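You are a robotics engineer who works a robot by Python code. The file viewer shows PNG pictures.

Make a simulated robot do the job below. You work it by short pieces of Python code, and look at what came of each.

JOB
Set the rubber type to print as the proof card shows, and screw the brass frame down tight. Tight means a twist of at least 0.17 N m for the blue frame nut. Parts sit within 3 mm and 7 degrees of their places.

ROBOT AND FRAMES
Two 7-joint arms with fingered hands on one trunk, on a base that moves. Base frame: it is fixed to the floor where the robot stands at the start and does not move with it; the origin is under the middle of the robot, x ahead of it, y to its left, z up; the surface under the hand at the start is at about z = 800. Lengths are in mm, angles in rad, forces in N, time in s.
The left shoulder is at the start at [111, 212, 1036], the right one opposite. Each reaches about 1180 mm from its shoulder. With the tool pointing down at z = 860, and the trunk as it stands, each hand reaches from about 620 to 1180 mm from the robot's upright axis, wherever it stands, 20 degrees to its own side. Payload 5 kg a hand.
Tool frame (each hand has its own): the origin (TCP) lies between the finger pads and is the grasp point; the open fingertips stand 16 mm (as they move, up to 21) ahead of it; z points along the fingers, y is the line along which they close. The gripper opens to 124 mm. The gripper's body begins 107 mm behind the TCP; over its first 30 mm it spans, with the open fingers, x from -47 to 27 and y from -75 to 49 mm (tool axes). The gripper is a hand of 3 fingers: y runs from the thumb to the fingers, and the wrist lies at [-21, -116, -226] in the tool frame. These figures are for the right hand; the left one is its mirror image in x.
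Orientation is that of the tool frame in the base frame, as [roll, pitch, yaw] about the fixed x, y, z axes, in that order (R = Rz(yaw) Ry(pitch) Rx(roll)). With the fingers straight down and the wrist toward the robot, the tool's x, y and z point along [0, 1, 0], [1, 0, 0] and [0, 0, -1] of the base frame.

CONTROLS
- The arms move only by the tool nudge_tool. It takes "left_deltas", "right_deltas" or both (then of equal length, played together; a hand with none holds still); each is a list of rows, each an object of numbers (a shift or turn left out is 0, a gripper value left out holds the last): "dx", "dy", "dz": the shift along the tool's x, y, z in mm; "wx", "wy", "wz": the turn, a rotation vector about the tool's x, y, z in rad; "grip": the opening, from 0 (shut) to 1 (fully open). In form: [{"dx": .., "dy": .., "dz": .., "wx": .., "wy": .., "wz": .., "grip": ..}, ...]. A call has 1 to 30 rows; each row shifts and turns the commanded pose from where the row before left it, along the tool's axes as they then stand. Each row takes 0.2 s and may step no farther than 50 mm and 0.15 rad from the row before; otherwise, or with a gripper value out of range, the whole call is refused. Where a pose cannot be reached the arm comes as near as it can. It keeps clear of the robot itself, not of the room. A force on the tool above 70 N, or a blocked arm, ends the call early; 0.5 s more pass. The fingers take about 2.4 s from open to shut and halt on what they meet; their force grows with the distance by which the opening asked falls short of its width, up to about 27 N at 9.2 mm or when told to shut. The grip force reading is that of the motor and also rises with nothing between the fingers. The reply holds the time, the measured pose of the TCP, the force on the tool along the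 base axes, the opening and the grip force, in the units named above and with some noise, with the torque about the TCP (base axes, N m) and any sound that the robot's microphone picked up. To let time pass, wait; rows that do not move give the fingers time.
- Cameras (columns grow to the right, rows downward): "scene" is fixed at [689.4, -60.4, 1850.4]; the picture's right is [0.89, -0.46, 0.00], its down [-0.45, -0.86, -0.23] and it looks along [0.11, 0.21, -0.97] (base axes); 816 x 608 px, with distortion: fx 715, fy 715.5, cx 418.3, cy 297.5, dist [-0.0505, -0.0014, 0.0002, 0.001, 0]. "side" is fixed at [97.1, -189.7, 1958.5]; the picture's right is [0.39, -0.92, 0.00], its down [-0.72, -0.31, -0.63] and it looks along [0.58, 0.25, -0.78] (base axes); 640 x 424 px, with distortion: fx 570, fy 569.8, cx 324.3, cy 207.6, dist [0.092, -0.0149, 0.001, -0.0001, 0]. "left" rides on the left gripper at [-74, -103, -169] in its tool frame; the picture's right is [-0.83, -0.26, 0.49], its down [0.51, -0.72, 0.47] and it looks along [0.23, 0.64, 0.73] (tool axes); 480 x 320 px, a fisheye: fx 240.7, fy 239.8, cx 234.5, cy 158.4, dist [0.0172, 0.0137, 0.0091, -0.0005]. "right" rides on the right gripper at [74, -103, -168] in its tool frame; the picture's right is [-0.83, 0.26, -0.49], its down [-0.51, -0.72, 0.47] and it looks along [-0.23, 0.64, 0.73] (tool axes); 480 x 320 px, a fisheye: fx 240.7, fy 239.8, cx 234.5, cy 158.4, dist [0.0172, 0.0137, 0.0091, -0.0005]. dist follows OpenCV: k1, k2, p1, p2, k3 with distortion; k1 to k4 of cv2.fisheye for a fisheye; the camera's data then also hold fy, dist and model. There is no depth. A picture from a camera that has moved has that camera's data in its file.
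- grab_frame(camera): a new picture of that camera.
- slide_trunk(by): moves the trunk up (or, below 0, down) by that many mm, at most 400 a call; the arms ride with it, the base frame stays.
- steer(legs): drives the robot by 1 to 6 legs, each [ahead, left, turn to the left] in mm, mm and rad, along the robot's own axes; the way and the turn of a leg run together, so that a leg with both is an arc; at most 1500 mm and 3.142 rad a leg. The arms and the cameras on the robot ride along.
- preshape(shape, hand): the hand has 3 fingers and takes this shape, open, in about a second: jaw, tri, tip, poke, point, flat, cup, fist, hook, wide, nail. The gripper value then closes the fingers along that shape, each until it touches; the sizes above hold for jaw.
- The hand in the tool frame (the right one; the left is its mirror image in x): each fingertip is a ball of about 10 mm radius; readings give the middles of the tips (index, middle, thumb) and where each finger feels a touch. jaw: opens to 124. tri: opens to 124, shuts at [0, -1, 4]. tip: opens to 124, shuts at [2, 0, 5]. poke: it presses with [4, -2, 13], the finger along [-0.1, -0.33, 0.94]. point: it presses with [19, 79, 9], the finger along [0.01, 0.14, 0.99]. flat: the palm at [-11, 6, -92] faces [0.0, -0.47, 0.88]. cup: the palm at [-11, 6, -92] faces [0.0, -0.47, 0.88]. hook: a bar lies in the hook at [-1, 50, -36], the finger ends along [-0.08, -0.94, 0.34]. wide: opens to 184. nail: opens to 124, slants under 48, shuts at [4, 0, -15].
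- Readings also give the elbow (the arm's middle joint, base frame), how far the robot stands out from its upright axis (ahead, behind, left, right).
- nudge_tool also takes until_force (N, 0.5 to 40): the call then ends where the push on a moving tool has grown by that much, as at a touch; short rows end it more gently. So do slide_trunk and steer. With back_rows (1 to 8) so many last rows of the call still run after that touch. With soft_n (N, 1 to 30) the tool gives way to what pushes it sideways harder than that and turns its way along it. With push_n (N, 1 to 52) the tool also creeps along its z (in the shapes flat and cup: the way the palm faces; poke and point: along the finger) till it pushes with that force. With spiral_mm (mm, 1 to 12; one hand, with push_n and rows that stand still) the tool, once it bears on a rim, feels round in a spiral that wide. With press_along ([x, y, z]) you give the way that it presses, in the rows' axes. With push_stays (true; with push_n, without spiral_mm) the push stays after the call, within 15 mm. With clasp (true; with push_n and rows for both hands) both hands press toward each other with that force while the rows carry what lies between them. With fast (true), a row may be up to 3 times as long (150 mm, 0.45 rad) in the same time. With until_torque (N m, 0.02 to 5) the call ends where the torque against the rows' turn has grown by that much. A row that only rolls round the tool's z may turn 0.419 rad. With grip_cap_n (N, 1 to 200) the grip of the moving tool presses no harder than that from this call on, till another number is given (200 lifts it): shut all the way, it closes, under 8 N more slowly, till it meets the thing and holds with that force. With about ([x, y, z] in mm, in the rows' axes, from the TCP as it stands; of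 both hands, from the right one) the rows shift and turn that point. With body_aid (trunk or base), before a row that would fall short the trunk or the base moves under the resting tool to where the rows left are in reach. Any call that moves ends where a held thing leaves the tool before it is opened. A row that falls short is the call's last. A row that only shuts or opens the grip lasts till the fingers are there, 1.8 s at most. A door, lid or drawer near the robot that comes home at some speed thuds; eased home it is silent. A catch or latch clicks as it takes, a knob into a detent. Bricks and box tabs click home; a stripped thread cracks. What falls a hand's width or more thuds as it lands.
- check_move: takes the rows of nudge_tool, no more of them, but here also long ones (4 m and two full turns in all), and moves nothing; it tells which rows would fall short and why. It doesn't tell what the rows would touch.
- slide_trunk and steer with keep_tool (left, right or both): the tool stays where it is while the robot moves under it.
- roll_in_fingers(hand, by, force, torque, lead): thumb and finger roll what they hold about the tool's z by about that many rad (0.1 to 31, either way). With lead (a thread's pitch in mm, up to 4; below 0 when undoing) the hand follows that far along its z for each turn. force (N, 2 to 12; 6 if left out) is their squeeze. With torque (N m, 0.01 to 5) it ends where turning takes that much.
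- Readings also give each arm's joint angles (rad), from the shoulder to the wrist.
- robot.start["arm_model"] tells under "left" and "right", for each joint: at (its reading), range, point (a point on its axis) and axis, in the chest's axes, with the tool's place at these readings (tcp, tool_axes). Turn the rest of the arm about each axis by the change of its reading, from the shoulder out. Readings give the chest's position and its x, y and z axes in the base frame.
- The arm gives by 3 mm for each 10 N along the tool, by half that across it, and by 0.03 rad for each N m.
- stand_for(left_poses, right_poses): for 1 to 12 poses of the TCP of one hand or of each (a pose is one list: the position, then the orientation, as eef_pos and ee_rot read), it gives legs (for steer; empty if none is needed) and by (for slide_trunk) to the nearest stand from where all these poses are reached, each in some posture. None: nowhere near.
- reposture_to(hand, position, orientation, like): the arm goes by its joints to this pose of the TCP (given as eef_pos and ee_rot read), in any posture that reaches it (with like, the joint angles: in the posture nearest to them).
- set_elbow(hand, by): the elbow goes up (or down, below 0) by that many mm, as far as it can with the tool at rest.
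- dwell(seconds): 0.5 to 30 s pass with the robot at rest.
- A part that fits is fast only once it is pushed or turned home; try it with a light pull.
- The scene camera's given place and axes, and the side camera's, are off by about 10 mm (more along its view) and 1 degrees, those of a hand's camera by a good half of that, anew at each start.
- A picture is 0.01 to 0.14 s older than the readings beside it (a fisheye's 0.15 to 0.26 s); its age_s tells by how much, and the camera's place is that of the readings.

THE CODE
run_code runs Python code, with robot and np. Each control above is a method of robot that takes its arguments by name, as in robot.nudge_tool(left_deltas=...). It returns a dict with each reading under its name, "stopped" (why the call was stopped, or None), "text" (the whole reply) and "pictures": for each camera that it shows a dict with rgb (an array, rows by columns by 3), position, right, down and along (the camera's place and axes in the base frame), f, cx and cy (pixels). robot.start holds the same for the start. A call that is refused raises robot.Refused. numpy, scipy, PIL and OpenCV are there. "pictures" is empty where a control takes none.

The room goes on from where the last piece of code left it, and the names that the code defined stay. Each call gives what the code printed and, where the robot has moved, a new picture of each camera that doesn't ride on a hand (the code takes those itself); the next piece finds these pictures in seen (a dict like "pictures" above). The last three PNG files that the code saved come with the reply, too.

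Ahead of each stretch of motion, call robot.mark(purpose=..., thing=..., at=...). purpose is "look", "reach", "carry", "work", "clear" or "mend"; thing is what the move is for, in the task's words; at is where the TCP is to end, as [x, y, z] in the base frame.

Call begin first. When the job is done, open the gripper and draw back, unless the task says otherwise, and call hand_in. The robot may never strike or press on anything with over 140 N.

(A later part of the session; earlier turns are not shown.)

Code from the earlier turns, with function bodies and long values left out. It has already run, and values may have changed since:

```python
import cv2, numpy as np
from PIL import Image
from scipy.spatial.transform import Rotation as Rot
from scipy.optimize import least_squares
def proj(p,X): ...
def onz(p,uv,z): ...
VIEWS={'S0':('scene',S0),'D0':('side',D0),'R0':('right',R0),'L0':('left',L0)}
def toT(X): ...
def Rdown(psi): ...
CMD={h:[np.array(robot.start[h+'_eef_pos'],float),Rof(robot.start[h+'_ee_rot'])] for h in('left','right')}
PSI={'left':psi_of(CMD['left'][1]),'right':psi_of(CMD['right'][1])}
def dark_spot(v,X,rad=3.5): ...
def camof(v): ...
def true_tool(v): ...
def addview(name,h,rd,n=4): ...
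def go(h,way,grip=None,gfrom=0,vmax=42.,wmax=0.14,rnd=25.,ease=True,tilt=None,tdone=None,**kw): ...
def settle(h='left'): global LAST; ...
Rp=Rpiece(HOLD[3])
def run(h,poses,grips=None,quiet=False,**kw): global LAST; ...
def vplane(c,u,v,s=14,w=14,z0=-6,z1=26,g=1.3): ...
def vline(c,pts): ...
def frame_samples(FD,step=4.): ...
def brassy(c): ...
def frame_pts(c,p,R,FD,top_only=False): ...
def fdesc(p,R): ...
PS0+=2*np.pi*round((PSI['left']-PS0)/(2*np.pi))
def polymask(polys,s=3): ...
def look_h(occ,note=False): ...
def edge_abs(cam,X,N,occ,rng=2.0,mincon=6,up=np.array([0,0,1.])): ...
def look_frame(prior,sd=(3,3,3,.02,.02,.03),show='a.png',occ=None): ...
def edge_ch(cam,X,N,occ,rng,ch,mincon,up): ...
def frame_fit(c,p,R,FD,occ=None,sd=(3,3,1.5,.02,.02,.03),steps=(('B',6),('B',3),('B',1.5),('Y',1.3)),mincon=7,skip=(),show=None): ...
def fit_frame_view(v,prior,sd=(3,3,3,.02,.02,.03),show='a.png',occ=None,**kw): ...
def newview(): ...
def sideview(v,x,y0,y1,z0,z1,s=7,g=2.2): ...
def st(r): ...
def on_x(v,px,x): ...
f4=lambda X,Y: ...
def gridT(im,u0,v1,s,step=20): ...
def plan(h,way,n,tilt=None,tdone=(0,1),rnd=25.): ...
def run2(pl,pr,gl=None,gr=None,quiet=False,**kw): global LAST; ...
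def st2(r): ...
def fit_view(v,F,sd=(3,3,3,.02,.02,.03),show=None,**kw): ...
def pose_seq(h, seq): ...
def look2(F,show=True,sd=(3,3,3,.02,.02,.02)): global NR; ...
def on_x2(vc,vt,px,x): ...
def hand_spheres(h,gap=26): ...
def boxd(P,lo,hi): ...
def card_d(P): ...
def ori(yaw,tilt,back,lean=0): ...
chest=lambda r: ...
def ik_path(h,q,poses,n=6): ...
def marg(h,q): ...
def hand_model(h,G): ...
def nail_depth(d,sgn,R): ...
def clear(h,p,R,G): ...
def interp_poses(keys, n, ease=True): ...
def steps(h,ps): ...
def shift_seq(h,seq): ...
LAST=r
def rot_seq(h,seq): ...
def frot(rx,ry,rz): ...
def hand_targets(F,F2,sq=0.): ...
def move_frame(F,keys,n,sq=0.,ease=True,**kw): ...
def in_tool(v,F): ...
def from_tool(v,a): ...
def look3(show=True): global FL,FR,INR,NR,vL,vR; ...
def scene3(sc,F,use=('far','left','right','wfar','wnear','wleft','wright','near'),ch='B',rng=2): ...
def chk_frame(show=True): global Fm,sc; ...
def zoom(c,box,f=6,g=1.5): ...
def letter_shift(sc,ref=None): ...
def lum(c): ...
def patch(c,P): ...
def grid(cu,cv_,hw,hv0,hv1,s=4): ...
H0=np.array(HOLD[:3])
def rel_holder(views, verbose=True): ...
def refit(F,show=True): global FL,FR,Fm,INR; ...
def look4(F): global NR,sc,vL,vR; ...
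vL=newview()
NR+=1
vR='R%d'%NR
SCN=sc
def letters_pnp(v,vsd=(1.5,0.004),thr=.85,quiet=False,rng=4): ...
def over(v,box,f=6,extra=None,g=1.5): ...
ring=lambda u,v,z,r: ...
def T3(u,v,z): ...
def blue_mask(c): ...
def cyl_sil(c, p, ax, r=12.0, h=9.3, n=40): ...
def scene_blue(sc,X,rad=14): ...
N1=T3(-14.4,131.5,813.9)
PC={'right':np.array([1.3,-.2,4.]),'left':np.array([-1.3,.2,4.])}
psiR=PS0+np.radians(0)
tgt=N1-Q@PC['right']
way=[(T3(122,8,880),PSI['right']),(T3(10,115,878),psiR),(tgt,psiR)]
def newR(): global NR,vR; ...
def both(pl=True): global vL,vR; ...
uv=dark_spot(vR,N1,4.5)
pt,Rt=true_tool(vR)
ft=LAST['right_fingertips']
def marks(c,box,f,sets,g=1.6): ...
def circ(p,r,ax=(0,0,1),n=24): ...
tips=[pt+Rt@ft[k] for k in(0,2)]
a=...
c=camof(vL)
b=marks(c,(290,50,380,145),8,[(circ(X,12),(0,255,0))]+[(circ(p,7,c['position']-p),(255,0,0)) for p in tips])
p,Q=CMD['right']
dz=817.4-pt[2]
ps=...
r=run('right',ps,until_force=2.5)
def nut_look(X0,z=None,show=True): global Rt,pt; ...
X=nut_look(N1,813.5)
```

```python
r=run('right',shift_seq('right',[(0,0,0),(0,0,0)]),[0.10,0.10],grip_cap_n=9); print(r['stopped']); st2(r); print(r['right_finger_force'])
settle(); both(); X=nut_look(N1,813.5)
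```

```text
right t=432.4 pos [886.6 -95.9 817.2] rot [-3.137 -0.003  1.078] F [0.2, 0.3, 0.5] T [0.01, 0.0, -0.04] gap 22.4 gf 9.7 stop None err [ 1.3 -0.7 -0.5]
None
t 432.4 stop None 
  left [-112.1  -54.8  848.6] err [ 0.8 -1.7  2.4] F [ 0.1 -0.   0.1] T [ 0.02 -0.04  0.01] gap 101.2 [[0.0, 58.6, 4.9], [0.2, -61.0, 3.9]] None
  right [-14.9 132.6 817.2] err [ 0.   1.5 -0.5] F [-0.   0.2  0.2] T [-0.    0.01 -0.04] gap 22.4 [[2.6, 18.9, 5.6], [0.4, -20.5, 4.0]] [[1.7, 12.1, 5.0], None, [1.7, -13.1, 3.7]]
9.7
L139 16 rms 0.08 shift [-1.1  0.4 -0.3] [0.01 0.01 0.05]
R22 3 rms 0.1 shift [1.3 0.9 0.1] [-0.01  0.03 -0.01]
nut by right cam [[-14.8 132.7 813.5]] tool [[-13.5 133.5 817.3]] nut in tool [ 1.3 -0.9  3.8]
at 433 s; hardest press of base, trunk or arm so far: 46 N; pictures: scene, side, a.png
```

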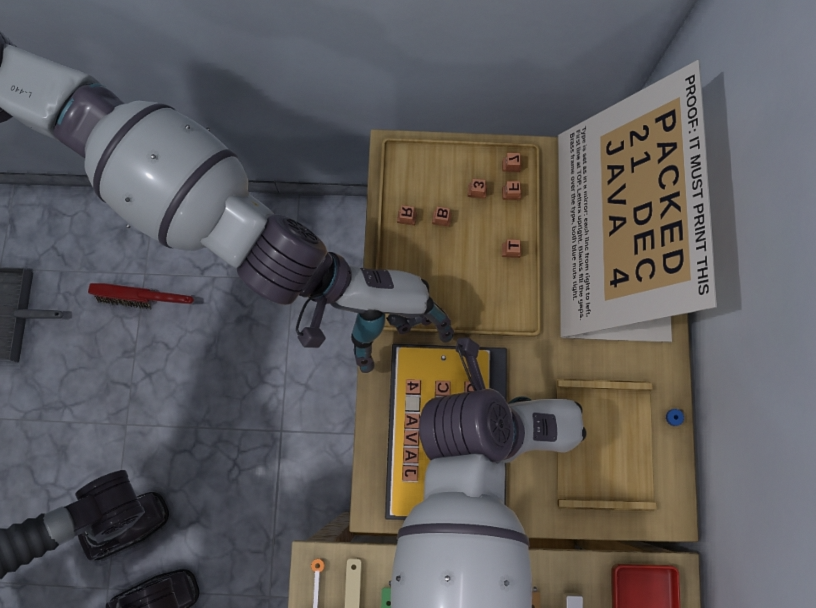

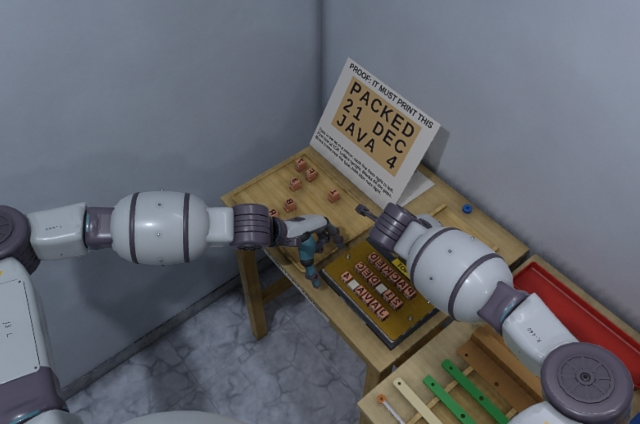

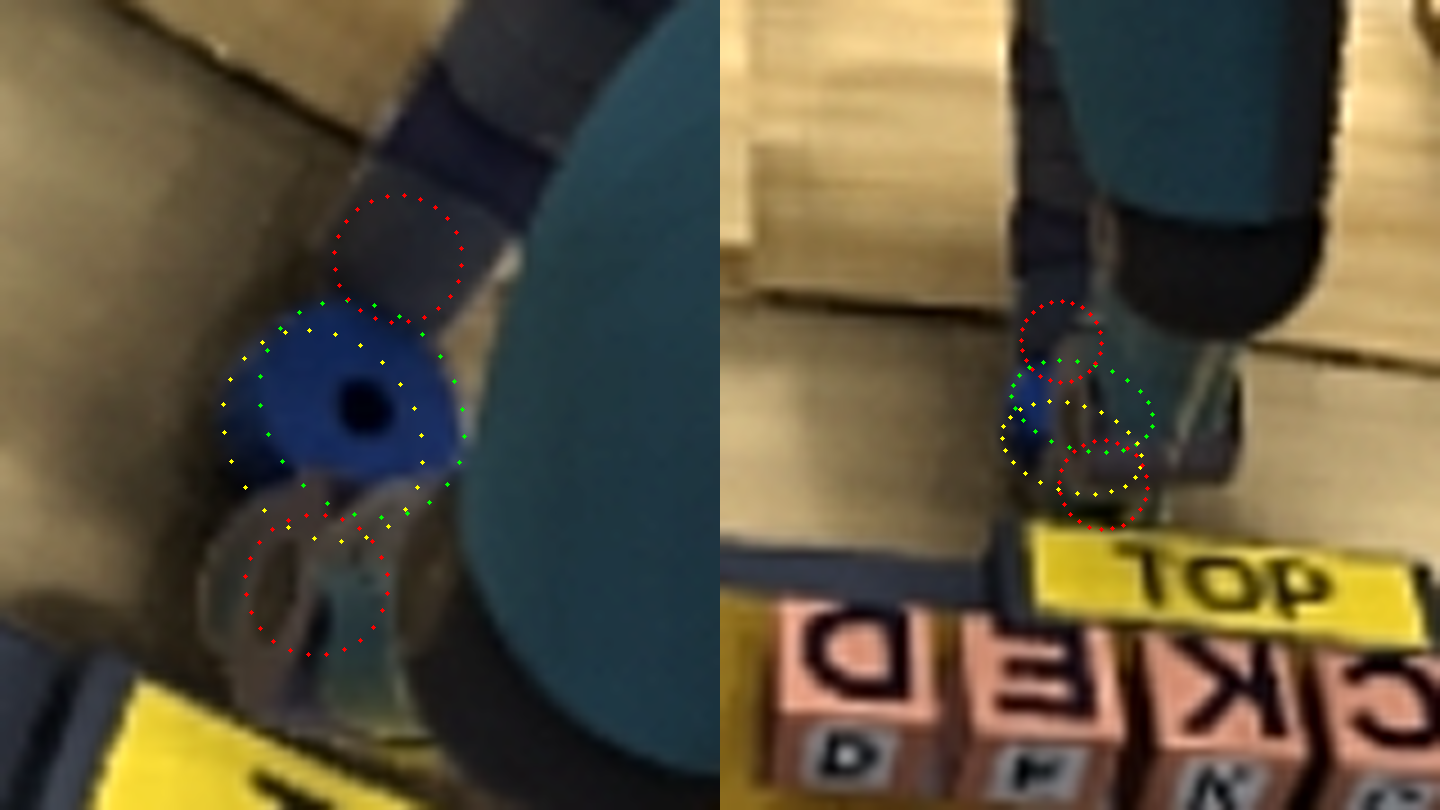

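```python
NIN=np.array([1.5,-.8,3.8]); p,Q=CMD['right']; SR=H0+Rp@[104,0,13]; SL=H0+Rp@[-104,0,13]
tgt=SR-Q@(NIN+[0,0,14.2])+[0,0,6]-Rp@[1.3,1,0]
way=[(p+[0,0,42],psiR),(T3(100,75,874),psiR),(tgt+[0,0,13],psiR),(tgt,psiR)]
robot.mark(purpose='carry',thing='blue frame nut',at=[float(x) for x in tgt-[0,0,8]])
r=go('right',way,vmax=26,rnd=25); print(r['stopped'],'leant' in r['text']); settle(); st2(LAST); both()
pt,Rt=true_tool(vR); X=nut_look(pt+Rt@NIN)
Image.fromarray(zoom(camof(vR),(100,100,340,300),5,1.6)).save('b.png')
```

```text
right t=435.8 pos [ 712.1 -140.2  860.2] rot [-3.137 -0.003  1.078] F [0.5, 0.5, 0.2] T [0.0, -0.03, 0.01] gap 22.1 gf 8.9 stop None err [-1.6 -0.5  1.1]
None False
t 436.3 stop None 
  left [-112.1  -54.8  848.5] err [ 0.8 -1.7  2.3] F [-0.2 -0.1  0.2] T [-0.04  0.03  0.02] gap 101.2 [[0.0, 58.6, 4.9], [0.2, -61.0, 3.9]] None
  right [105.3  -1.2 859.9] err [ 1.1 -1.   0.8] F [-0.2 -0.3  0.2] T [-0.01 -0.02 -0.01] gap 22.1 [[2.6, 18.9, 5.6], [0.4, -22.2, 2.7]] [[2.0, 12.2, 5.3], None, [2.8, -13.2, 3.5]]
L140 16 rms 0.08 shift [-1.1  0.5 -0.4] [-0.04  0.07 -0.01]
R23 16 rms 0.09 shift [-0.2  0.5 -0.4] [-0.1   0.   -0.04]
nut by right cam [[104.   -1.9 855.7]] tool [[105.1  -0.7 859.5]] nut in tool [ 1.1 -1.2  3.8]
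at 436 s; hardest press of base, trunk or arm so far: 46 N; pictures: scene, side, a.png, b.png
```

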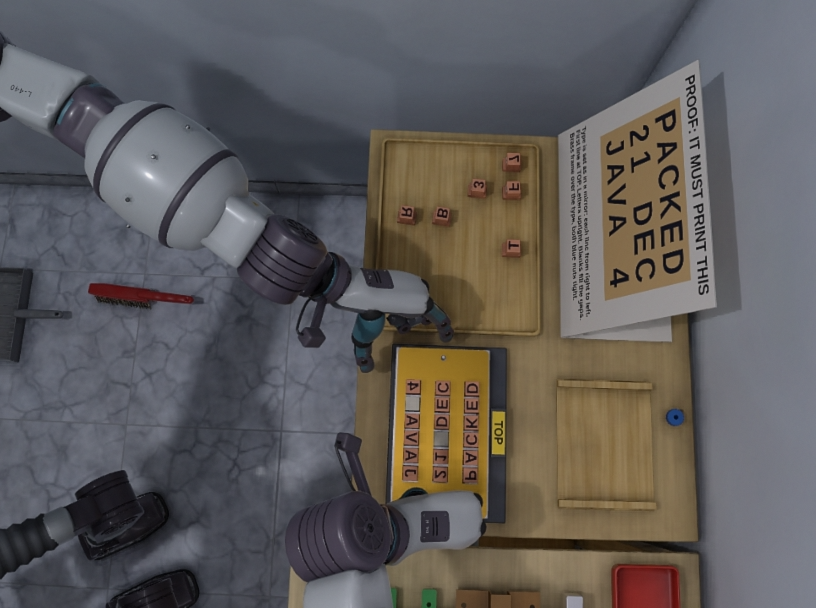

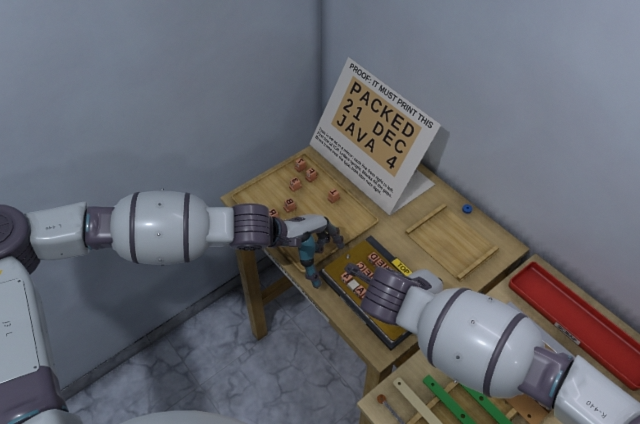

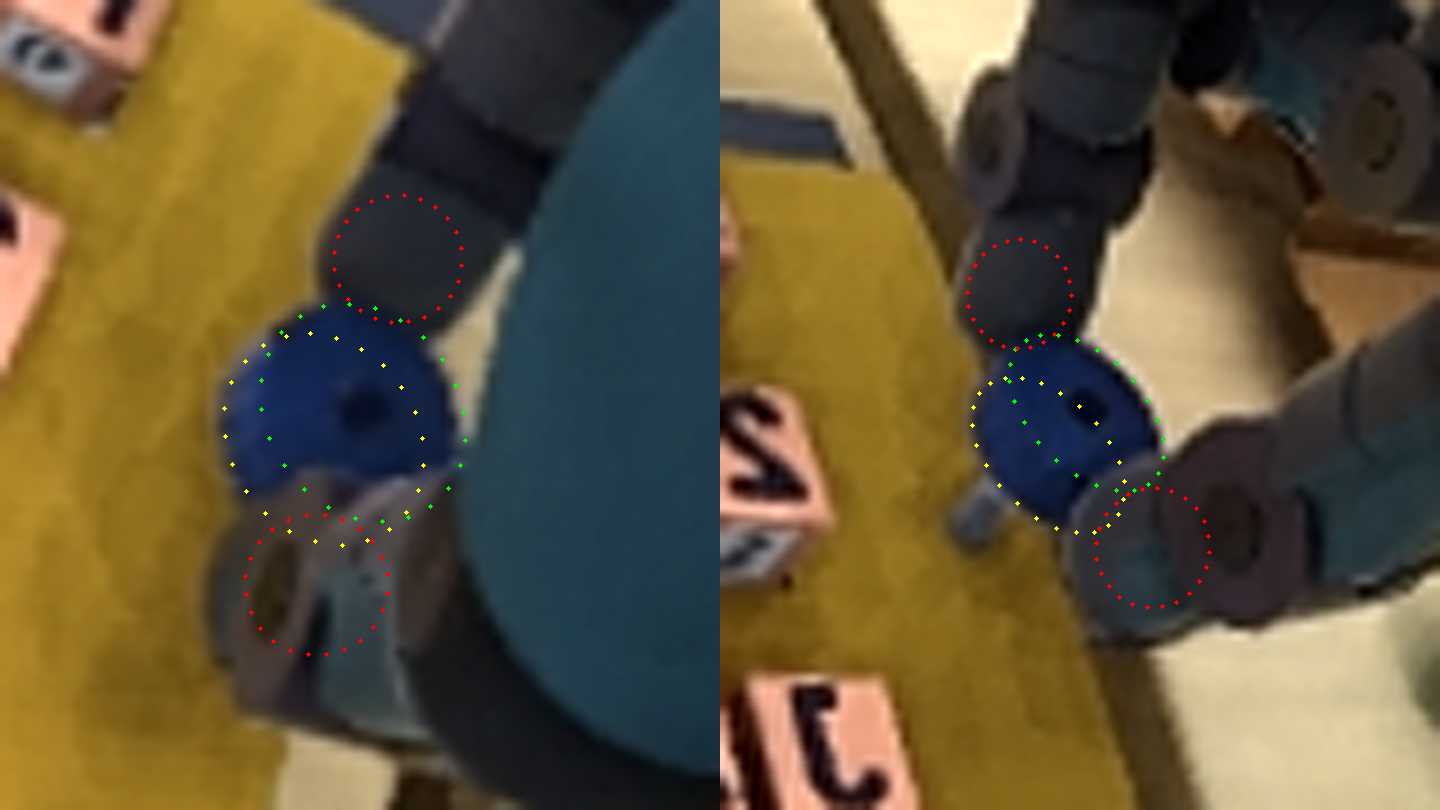

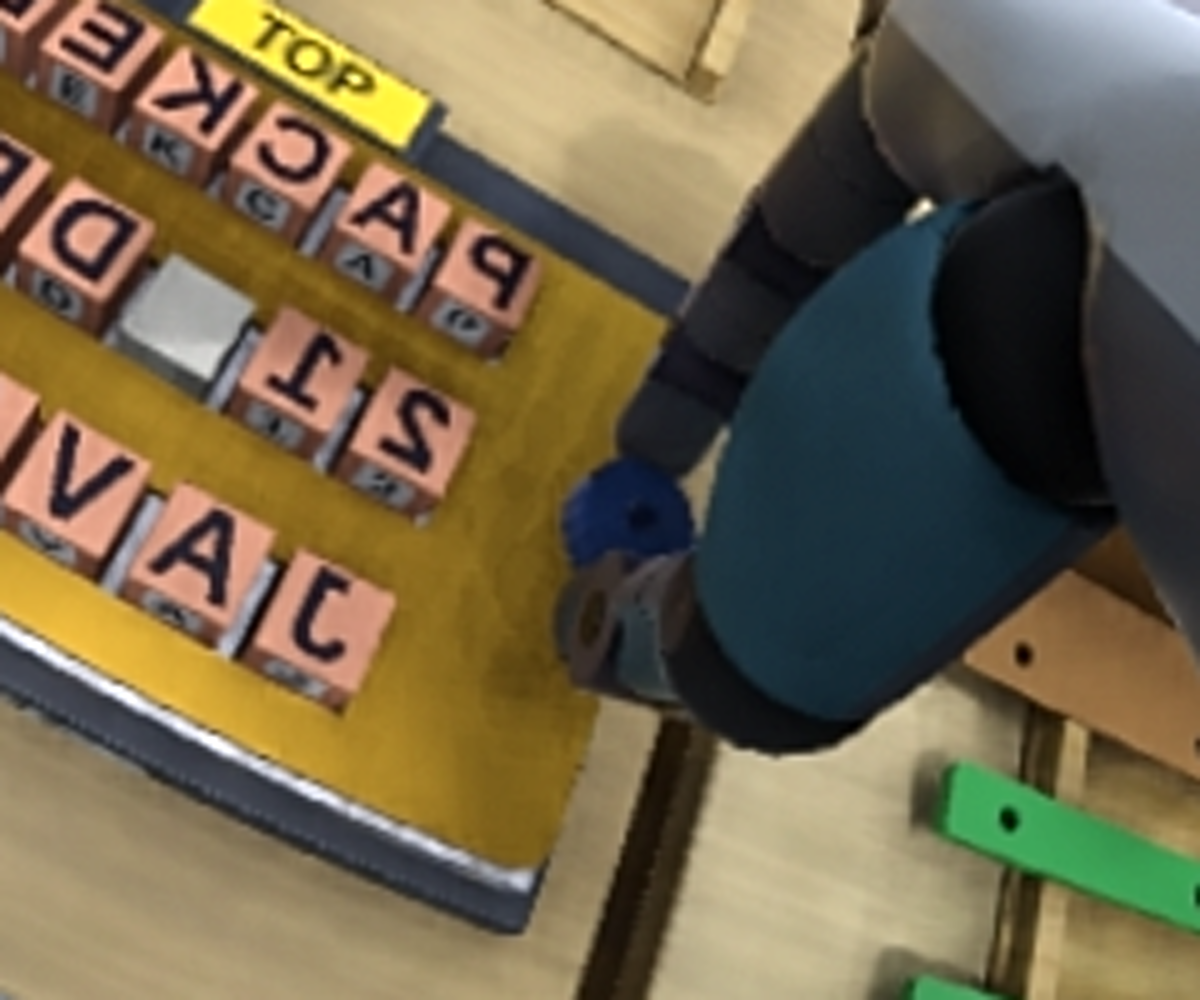

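```python
from scipy.spatial import ConvexHull
def nut_axis(x): return Rp@Rot.from_rotvec([x[3],x[4],0]).apply([0,0,1.])
def nut_pts(x,rr,hh,n=48):
    ax=nut_axis(x); return np.vstack([circ(x[:3],rr,ax,n),circ(x[:3]-ax*hh,rr,ax,n)])
def nut_edges(c,x,rr,hh,rng):
    U=proj(c,nut_pts(x,rr,hh)); hv=ConvexHull(U).vertices; L=lum(c); f=c['rgbf'].astype(np.float32); out=[]; s=np.arange(-rng-2,rng+2.01,.125)
    for k,i in enumerate(hv):
        a,b=U[hv[k-1]],U[hv[(k+1)%len(hv)]]; t=(U[i]-a)/np.linalg.norm(U[i]-a)+(b-U[i])/np.linalg.norm(b-U[i]); n=np.array([t[1],-t[0]])/np.linalg.norm(t)
        P=(U[i]+np.outer(s,n)).astype(np.float32); g=cv2.remap(L,P[None,:,0],P[None,:,1],cv2.INTER_CUBIC)[0]; col=cv2.remap(f,P[None,:,0],P[None,:,1],cv2.INTER_LINEAR)[0]
        d=np.gradient(g); d[:16]=0; d[-16:]=0; j=int(d.argmax())
        if j<=16 or j>=len(s)-17: continue
        ins,o=col[j-16],col[j+16]
        if ins[2]>1.3*ins[0] and o[0]>o[2]*1.1 and g[j+12]-g[j-12]>12 and g[j+16]>45:
            w=np.clip(d[j-6:j+7]-d[j]*.5,0,None); out.append((i,U[i]+n*(s[j-6:j+7]@w/w.sum()),n))
    return out
def nut_fit(cams,p,tilt=(0,0),rr=12.,hh=9.,free=False,tsd=.08,zsd=3.,show='a.png',hole=True,hrad=4.5):
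    x=np.r_[p,tilt,rr,hh]; x0=x.copy(); sd=np.array([3,3,zsd,tsd,tsd,1 if free else .01,2 if free else .01])
    for rng in(3,2,1.5):
        E=[nut_edges(c,x,x[5],x[6],rng) for c in cams]; Hh=[]
        for c in cams:
            VIEWS['_']=None; uv=proj(c,x[:3])[0]; rad=hrad*min(1,200/np.linalg.norm(c['position']-x[:3]))*c['f']/240.7 if c['model']=='fisheye' else 3.5
            for it in range(3):
                a,b=np.meshgrid(np.arange(-8,8.1,.25),np.arange(-8,8.1,.25)); g=cv2.remap(lum(c),(uv[0]+a).astype(np.float32),(uv[1]+b).astype(np.float32),cv2.INTER_CUBIC)
                r_=np.hypot(a,b); bg=np.median(g[(r_>rad)&(r_<rad+1)]); w=np.clip(bg-g-0.3*(bg-g[r_<rad].min()),0,None)*(r_<rad); uv=uv+[(a*w).sum()/w.sum(),(b*w).sum()/w.sum()]
            Hh.append(uv)
        hs=hole if isinstance(hole,(list,tuple)) else [hole]*len(cams)
        def f(y):
            res=[(y-x0)/sd]; P=nut_pts(y,y[5],y[6])
            for c,e,hu,ho in zip(cams,E,Hh,hs):
                if e: U=proj(c,P[[a[0] for a in e]]); res.append(((U-np.array([a[1] for a in e]))*np.array([a[2] for a in e])).sum(1)/.4)
                if ho: res.append((proj(c,y[:3])[0]-hu)/.2)
            return np.concatenate(res)
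        r_=least_squares(f,x,loss='soft_l1',x_scale=sd); x=r_.x
    cov=np.sqrt(np.diag(np.linalg.inv(r_.jac.T@r_.jac))); ax=nut_axis(x)
    print('nut top',toT(x[:3])[0].round(2),'tilt',np.degrees(x[3:5]).round(1),'+-',np.degrees(cov[3:5]).round(1),'r,h',x[5:].round(2),'bottom',toT(x[:3]-14.2*ax)[0].round(2),'n',[len(e) for e in E],'hole res',[(proj(c,x[:3])[0]-hu).round(2) for c,hu in zip(cams,Hh)])
    if show:
        ims=[]
        for c,e in zip(cams,E):
            q=proj(c,x[:3])[0].round().astype(int); box=np.array((max(q[0]-30,0),max(q[1]-30,0),max(q[0]-30,0)+60,max(q[1]-30,0)+60)); im=marks(c,box,8,[(nut_pts(x,x[5],x[6],24),(0,255,0)),(circ(x[:3],2.8,ax,10),(0,255,0))],2.2)
            for a in e: cv2.circle(im,tuple(((a[1]-box[:2]+.5)*8-.5).round().astype(int).tolist()),1,(255,0,0),-1)
            ims.append(cv2.resize(im,(480,480)))
        Image.fromarray(np.vstack([np.hstack((ims+[ims[0]*0]*2)[k:k+3]) for k in range(0,len(ims),3)])).save(show)
    return x
xa=nut_fit([camof('L136'),camof('R19'),camof('R20'),camof('R21'),SCN],N1,free=True,tsd=.001,show='b.png')
xb=nut_fit([camof(vL),camof(vR)],X,rr=xa[5],hh=xa[6])
xb=nut_fit([camof(vL),camof(vR)],X,free=True,show=None)
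```

```text
nut top [-14.45 131.73 813.29] tilt [-0.  0.] +- [0.1 0.1] r,h [12.17  8.8 ] bottom [-14.45 131.73 799.09] n [48, 50, 14, 5, 42] hole res [array([-0.23,  0.52]), array([0.09, 0.28]), array([-0.3 ,  0.09]), array([-0.33,  0.45]), array([-0.03, -0.02])]
nut top [103.54  -2.14 855.89] tilt [-1.5  1.1] +- [1.7 1.2] r,h [12.17  8.8 ] bottom [103.26  -2.51 841.7 ] n [21, 18] hole res [array([-0.09,  0.33]), array([-0.29, -0.04])]
nut top [103.34  -2.2  856.39] tilt [-1.   1.4] +- [1.8 1.4] r,h [11.74  9.7 ] bottom [103.    -2.45 842.19] n [21, 16] hole res [array([0.03, 0.11]), array([-0.26, -0.26])]
at 436 s; hardest press of base, trunk or arm so far: 46 N; pictures: b.png, a.png
```

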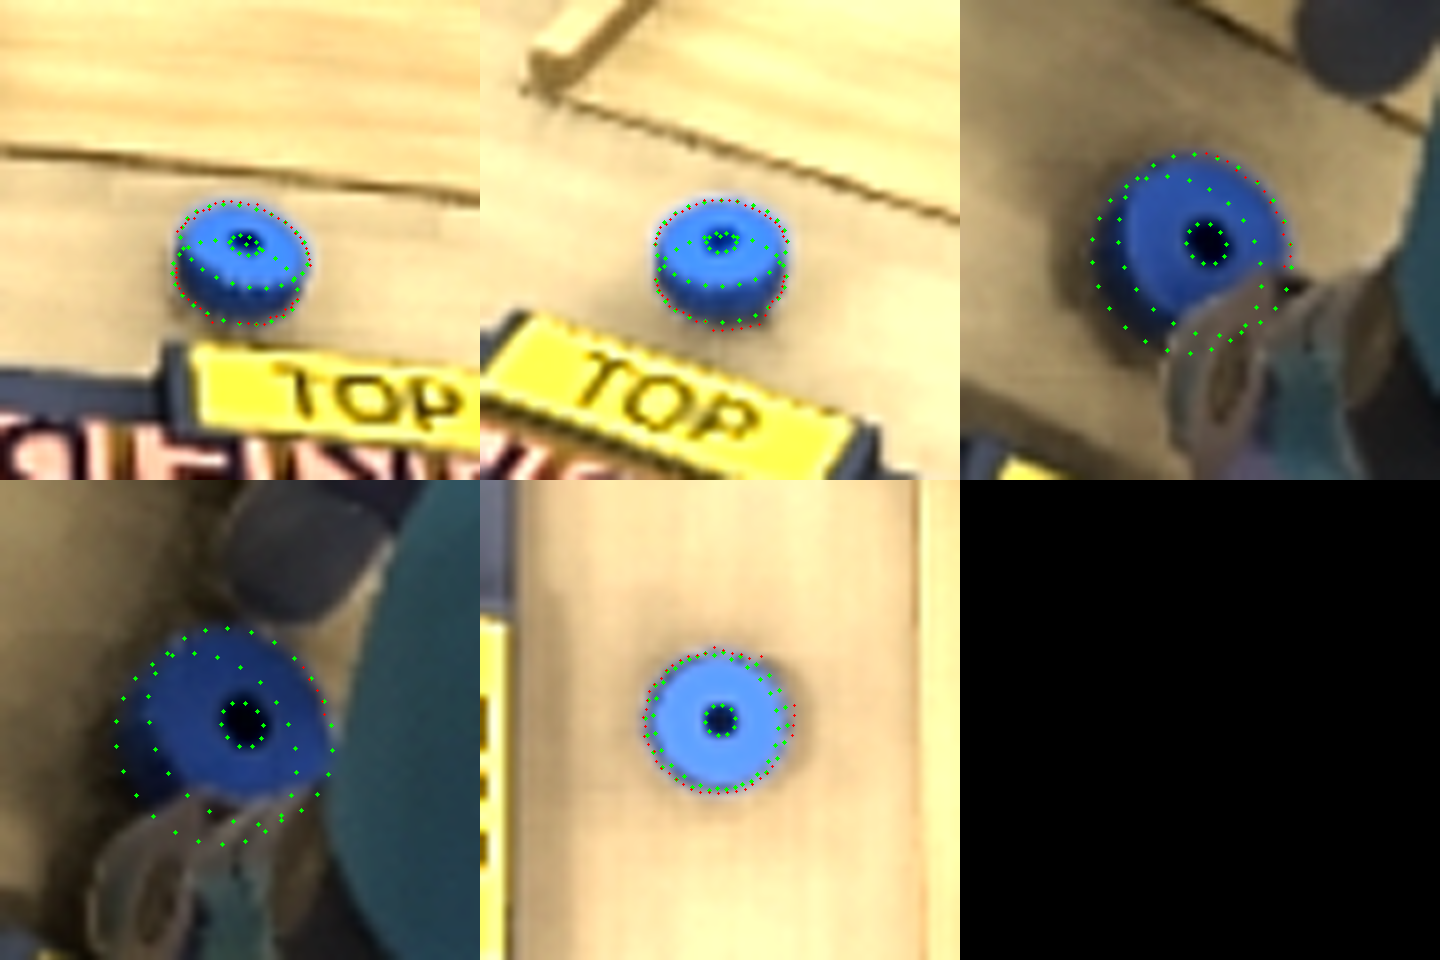

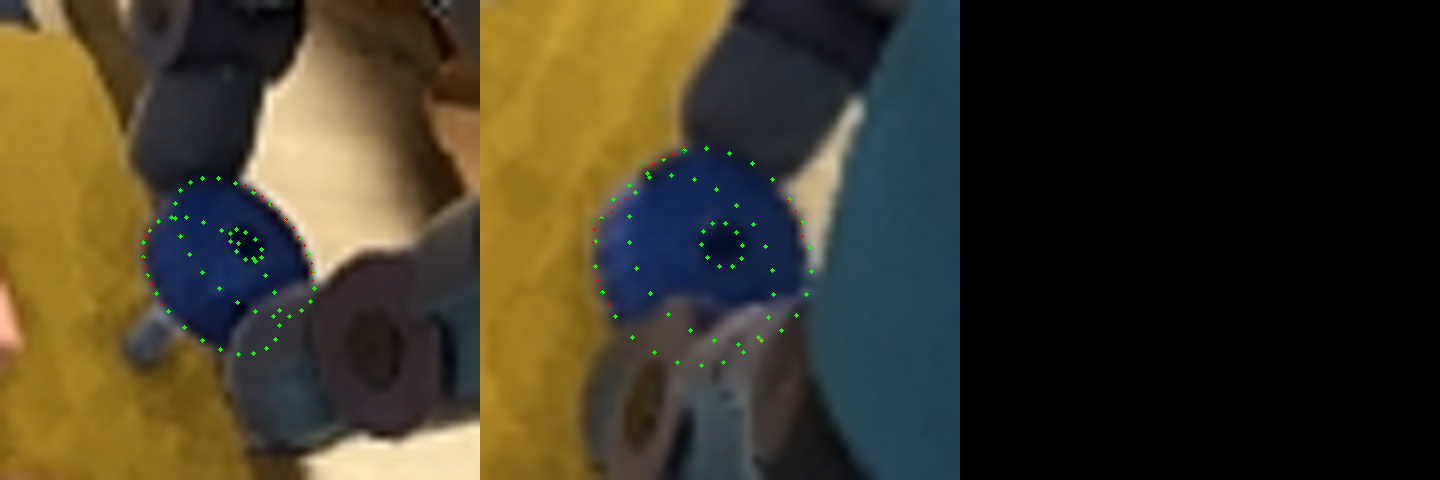

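```python
r=run('right',shift_seq('right',[(.3,1.3,-1.5),(.55,2.2,-3.5),(.55,2.2,-5.2)]),until_force=2); print(r['stopped']); settle(); st2(LAST); both()
xb=nut_fit([camof(vL),camof(vR)],T3(104,0,850.7),rr=12.1,hh=9,tsd=.03)
```

```text
right t=437.2 pos [ 715.1 -140.5  853.9] rot [-3.137 -0.003  1.078] F [0.6, -0.1, -0.1] T [0.01, 0.03, 0.01] gap 22.0 gf 8.9 stop None err [-0.3  0.7 -0. ]
None
t 437.7 stop None 
  left [-112.1  -54.8  848.5] err [ 0.8 -1.7  2.3] F [0.6 0.2 0.1] T [-0.01  0.02  0.02] gap 101.2 [[0.0, 58.6, 4.9], [0.2, -61.0, 3.9]] None
  right [104.3   1.3 854. ] err [-0.4 -0.7  0.1] F [ 0.4 -0.2  0.1] T [ 0.01 -0.02 -0.01] gap 22.0 [[2.6, 18.9, 5.6], [2.0, -22.3, 3.9]] [[0.3, 12.2, 5.7], None, [4.1, -13.3, 4.1]]
L141 16 rms 0.07 shift [-1.   0.4 -0.2] [-0.03  0.06 -0.02]
R24 16 rms 0.09 shift [ 0.8  0.7 -0.4] [-0.08  0.   -0.03]
nut top [102.99   0.59 850.36] tilt [-1.4  1.3] +- [1.5 1.2] r,h [12.1  9. ] bottom [102.67   0.24 836.16] n [14, 14] hole res [array([-0.16,  0.08]), array([-0.13,  0.17])]
at 438 s; hardest press of base, trunk or arm so far: 46 N; pictures: scene, side, a.png
```

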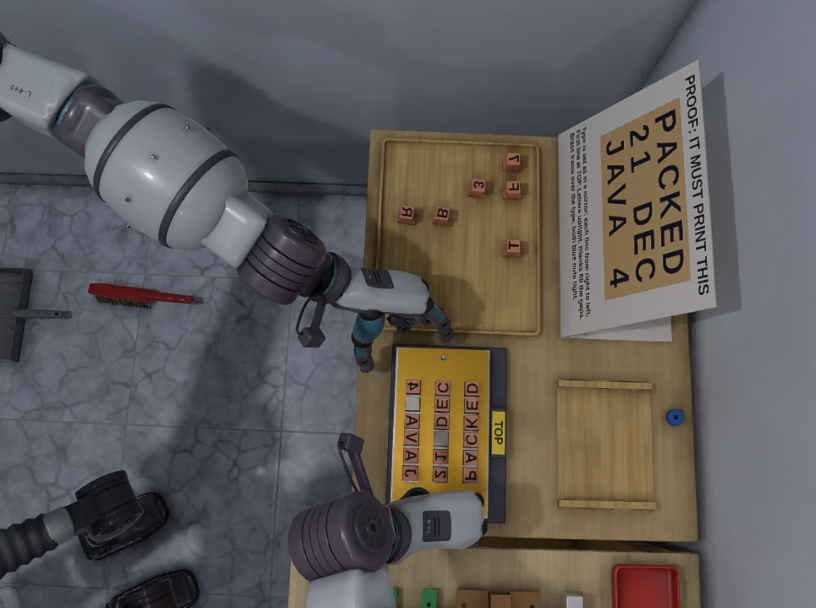

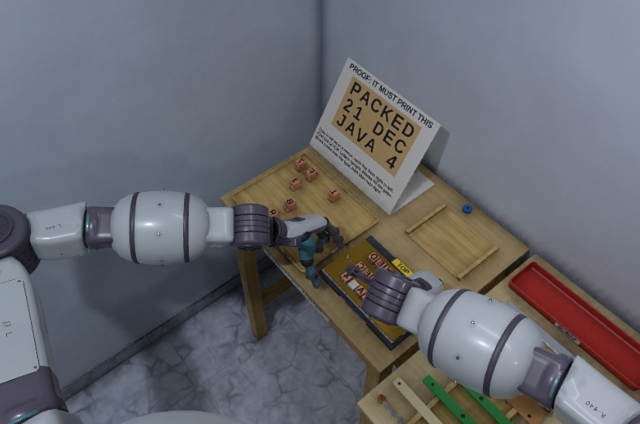

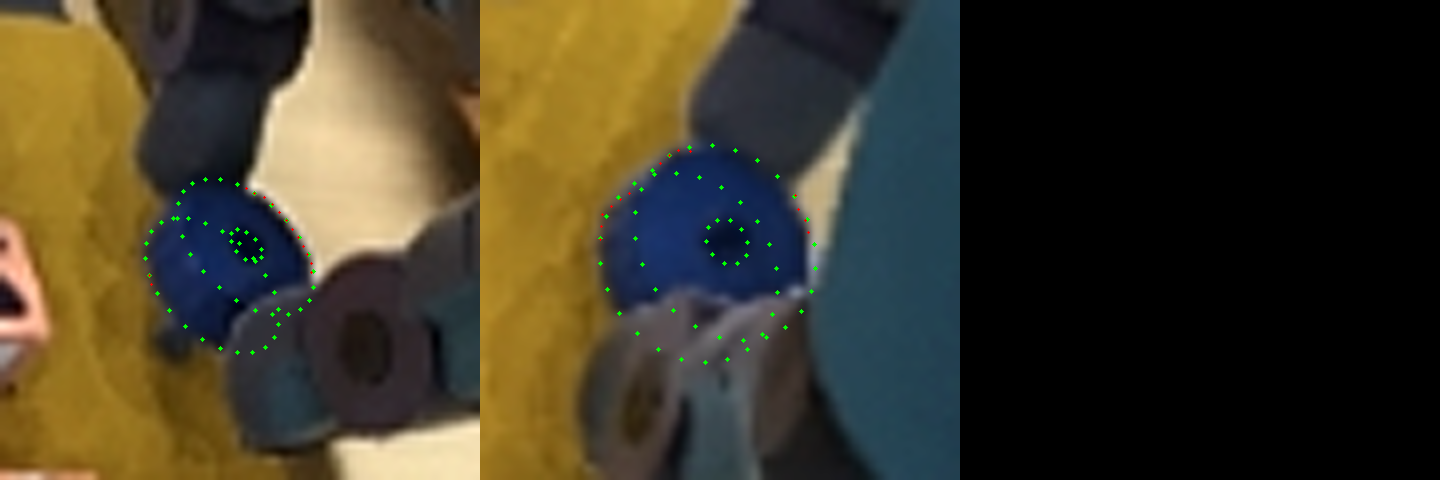

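```python
r=run('right',shift_seq('right',[(1.,-.4,-.2),(1.,-.4,-1.2),(1.,-.4,-2.2),(1.,-.4,-3.2),(1.,-.4,-4.2),(1.,-.4,-5.2),(1.,-.4,-6.2),(1.,-.4,-7.2)]),until_force=2.5); print(r['stopped'],r.get('sound')); settle(); st2(LAST); both()
pt,Rt=true_tool(vR); xb=nut_fit([camof(vL),camof(vR)],pt+Rt@[1.5,-1,3.5],rr=12.1,hh=9,tsd=.05)
```

```text
right t=440.0 pos [ 713.1 -142.2  847.3] rot [-3.137 -0.003  1.078] F [0.3, 1.5, -0.9] T [-0.01, -0.02, -0.01] gap 21.8 gf 8.8 stop stopped in row 8 (right hand): the force on the tool changed by as much as was asked; the commanded pose now lies on the row's line, as far along as the tool got err [-1.5 -0.3  0. ]
stopped in row 8 (right hand): the force on the tool changed by as much as was asked; the commanded pose now lies on the row's line, as far along as the tool got None
t 440.5 stop None 
  left [-112.2  -54.8  848.5] err [ 0.8 -1.8  2.3] F [-0.1 -0.   0.1] T [-0.01 -0.04 -0.03] gap 101.2 [[0.0, 58.6, 4.9], [0.2, -61.0, 3.9]] None
  right [106.7   0.4 847.4] err [ 0.9 -1.2  0.1] F [-0.7 -0.5 -0.4] T [ 0.    0.   -0.03] gap 21.8 [[2.6, 18.9, 5.6], [1.0, -22.1, 3.1]] [[1.2, 11.1, 5.6], None, [2.7, -12.8, 4.0]]
L142 16 rms 0.08 shift [-1.   0.5 -0.4] [-0.02  0.06 -0.01]
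R25 16 rms 0.09 shift [-0.5  1.3  0.1] [-0.12  0.06 -0.04]
nut top [103.82  -0.34 844.9 ] tilt [0.2 4.3] +- [1.7 2. ] r,h [12.1  9. ] bottom [102.76  -0.29 830.74] n [12, 6] hole res [array([0.15, 0.16]), array([-0.22, -0.18])]
at 440 s; hardest press of base, trunk or arm so far: 46 N; pictures: scene, side, a.png
```

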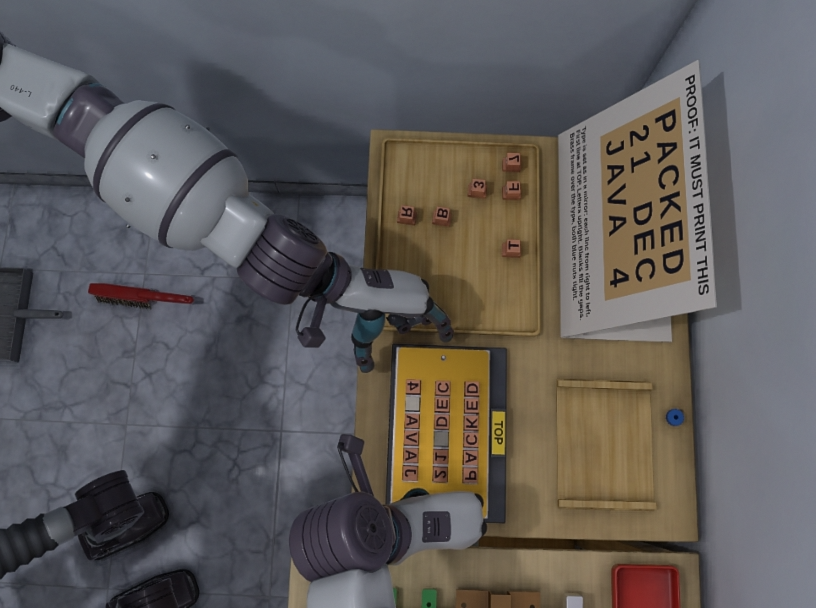

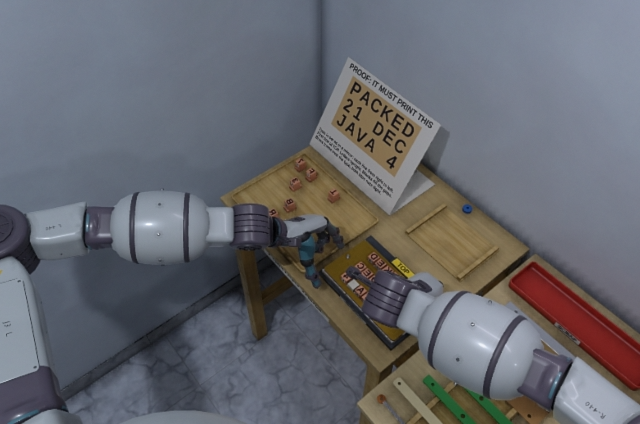

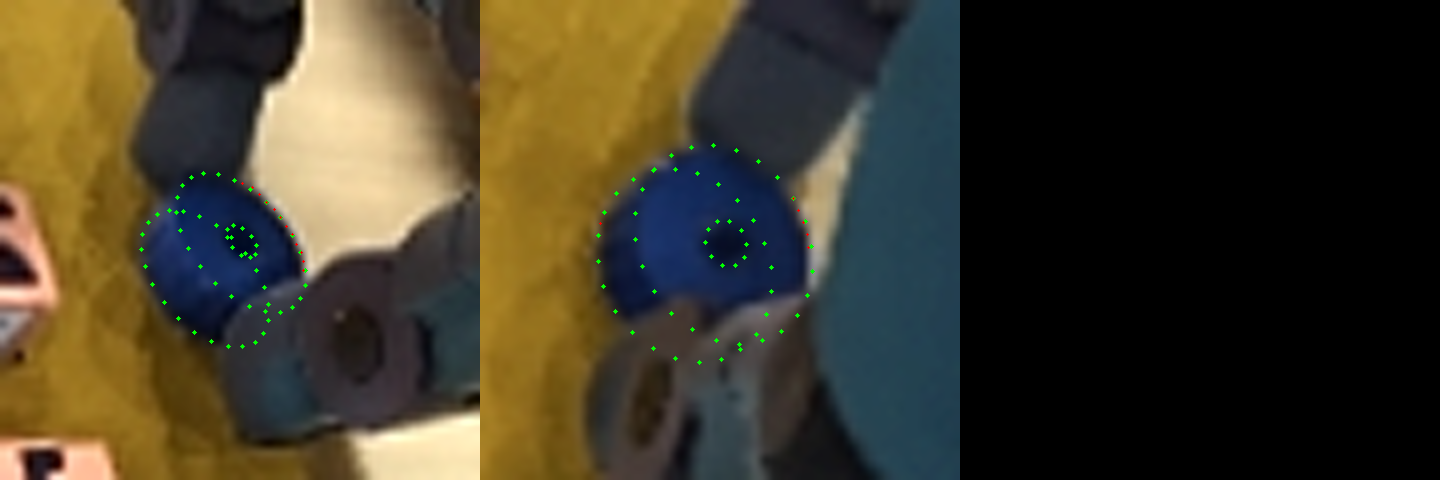

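```python
robot.mark(purpose='work',thing='blue frame nut',at=[float(x) for x in CMD['right'][0]-[0,0,3.5]])
r=robot.roll_in_fingers(hand='right',by=9.4,force=7,torque=0.23,lead=1.0); LAST=r
print(r['text']); CMD['right'][0]=CMD['right'][0]-[0,0,1.5]
settle(); st2(LAST); both(); pt,Rt=true_tool(vR); print(toT(pt)); xb=nut_fit([camof(vL),camof(vR)],T3(104,0,843.5),rr=12.1,hh=9,tsd=.03)
```

```text
t: 466.8
left_eef_pos: [765.8, 77.2, 848.6]
left_ee_rot: [-3.113, 0.485, 1.515]
left_contact_force: [0.6, 0.4, 0.2]
left_torque: [0.05, -0.01, -0.02]
left_finger_gap: 101.2
left_finger_force: 0.1
left_shape: tip
left_fingertips: [[0.0, 58.6, 4.9], [12.5, -3.2, -56.1], [0.2, -61.0, 3.9]]
left_joint angles: [2.45, 0.925, -1.838, 2.005, 1.222, -0.757, 1.368]
left_elbow: [420.7, 573.8, 1099.7]
right_eef_pos: [713.3, -143.8, 847.1]
right_ee_rot: [-3.137, -0.003, 1.078]
right_contact_force: [-0.1, -0.1, 1.0]
right_torque: [-0.01, 0.02, 0.01]
right_finger_gap: 24.9
right_finger_force: 0.1
right_shape: tip
right_fingertips: [[8.8, 21.9, 5.0], [-12.1, -4.1, -60.5], [-6.7, -23.9, 2.5]]
right_joint angles: [2.608, 0.759, -1.93, 2.142, -2.019, 1.527, -1.25]
right_elbow: [458.3, -518.0, 1166.5]
trunk travel left (down, up): [-232.0, 331.0]
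robot x, y, heading: [-0.4, 0.5, 0.002]
stands out: [839.0, 302.0, 658.0, 604.0]
chest position: [93.9, 1.0, 1055.6]
chest axes: [[0.7848, 0.0, -0.6198], [0.0, 1.0, 0.0], [0.6198, 0.0, 0.7848]]
hardest press of base, trunk or arm so far: 46 N
fingers rolled: 9.407
strokes: 13
t 467.3 stop None 
  left [-112.1  -54.8  848.6] err [ 0.8 -1.7  2.4] F [-0.4  0.  -0.2] T [ 0.   -0.01  0.  ] gap 101.2 [[0.0, 58.6, 4.9], [0.2, -61.0, 3.9]] None
  right [108.    1.4 847.2] err [ 2.2 -0.2  1.4] F [ 0.1 -0.  -0.6] T [-0.01 -0.   -0.02] gap 29.4 [[0.4, 24.5, 4.6], [0.1, -25.0, 2.0]] None
L143 16 rms 0.08 shift [-1.1  0.4 -0.2] [-0.05  0.06 -0.02]
R26 16 rms 0.09 shift [-1.   0.6 -0.3] [-0.14  0.04 -0.01]
[[106.981   2.061 846.876]]
nut top [104.06  -0.04 842.24] tilt [-0.5  2.7] +- [1.4 1.8] r,h [12.1  9. ] bottom [103.38  -0.15 828.06] n [13, 14] hole res [array([-0.11, -0.06]), array([-0.3 ,  0.16])]
at 467 s; hardest press of base, trunk or arm so far: 46 N; pictures: scene, side, a.png
```

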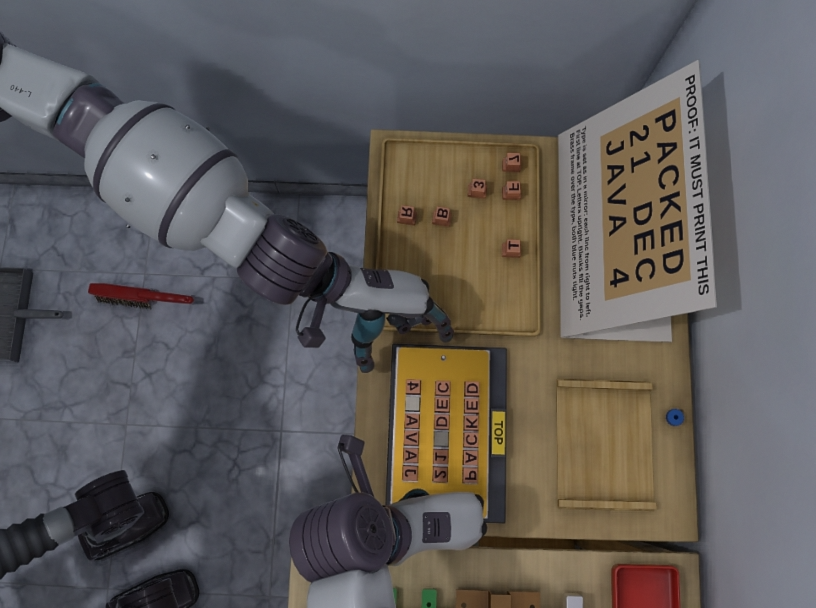

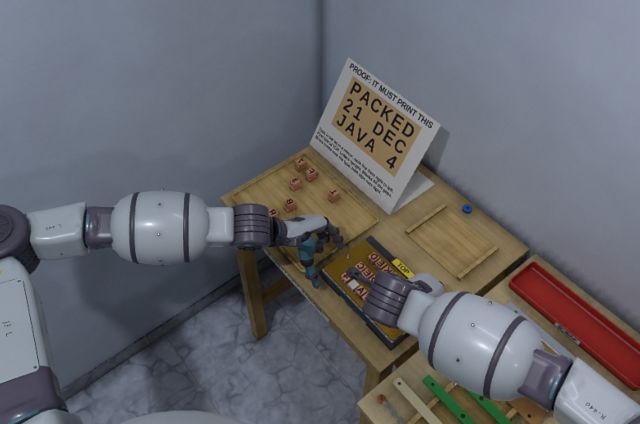

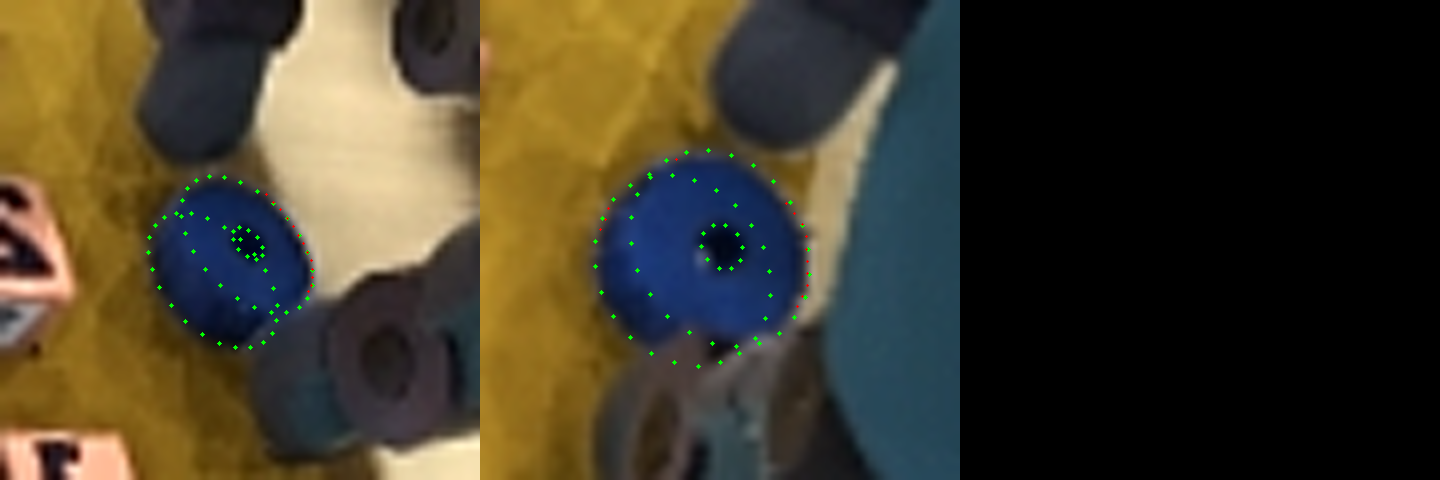

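```python
r=run('right',shift_seq('right',[(-.8,-.7,-1.2),(-1.4,-1.2,-2.3)]),until_force=3); print(r['stopped'])
r=robot.roll_in_fingers(hand='right',by=20,force=8,torque=0.24,lead=0.5); LAST=r
print(r['text'][r['text'].find('right_eef'):])
settle(); st2(LAST); both(); pt,Rt=true_tool(vR); print(toT(pt)); xb=nut_fit([camof(vL),camof(vR)],T3(104,0,840.5),rr=12.1,hh=9,tsd=.02)
```

```text
right t=468.0 pos [ 713.6 -140.7  844.8] rot [-3.137 -0.003  1.078] F [-0.2, 0.3, -0.6] T [-0.01, 0.0, -0.01] gap 29.5 gf 0.0 stop None err [-0.6 -0.6  1.3]
None
right_eef_pos: [686.4, -155.0, 843.7]
right_ee_rot: [-3.1, -0.077, -3.051]
right_contact_force: [0.5, -0.3, -0.7]
right_mean force: [0.0, -0.03, 0.06]
right_torque: [0.01, 0.01, 0.02]
right_finger_gap: 32.0
right_finger_force: 0.0
right_shape: tip
right_fingertips: [[0.8, 26.1, 5.0], [-13.1, -4.2, -57.3], [0.2, -27.5, 3.9]]
right_joint angles: [2.463, 0.913, -1.812, 1.799, -0.93, 1.131, 2.227]
right_elbow: [424.0, -569.5, 1108.5]
trunk travel left (down, up): [-234.0, 329.0]
robot x, y, heading: [-0.4, 0.5, 0.002]
stands out: [839.0, 302.0, 658.0, 657.0]
chest position: [92.9, 0.4, 1058.0]
chest axes: [[0.7858, 0.0, -0.6184], [0.0, 1.0, 0.0], [0.6184, 0.0, 0.7858]]
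hardest press of base, trunk or arm so far: 46 N
fingers rolled: 12.2
strokes: 13
stopped: it turns too hard, or the strokes slip, at about 0.23 N m
t 535.9 stop None 
  left [-112.1  -54.8  848.5] err [ 0.8 -1.7  2.3] F [ 0.2 -0.1 -0.2] T [0.01 0.   0.03] gap 101.2 [[0.0, 58.6, 4.9], [0.2, -61.0, 3.9]] None
  right [130.4 -17.3 843.7] err [ 26.1 -17.7   0.2] F [ 0.  -0.3  0.1] T [ 0.03 -0.01 -0.02] gap 32.0 [[0.8, 26.1, 5.0], [0.2, -27.5, 3.9]] None
L144 16 rms 0.1 shift [-1.1  0.3 -0.1] [-0.09  0.05 -0.  ]
R27 few letters 0
[[130.432 -17.293 843.7  ]]
nut top [113.38   7.22 830.54] tilt [0.4 0.5] +- [1.2 1.3] r,h [12.1  9. ] bottom [113.25   7.33 816.35] n [10, 1] hole res [array([-0.25,  0.03]), array([1.16, 0.05])]
at 536 s; hardest press of base, trunk or arm so far: 46 N; pictures: scene, side, a.png
```

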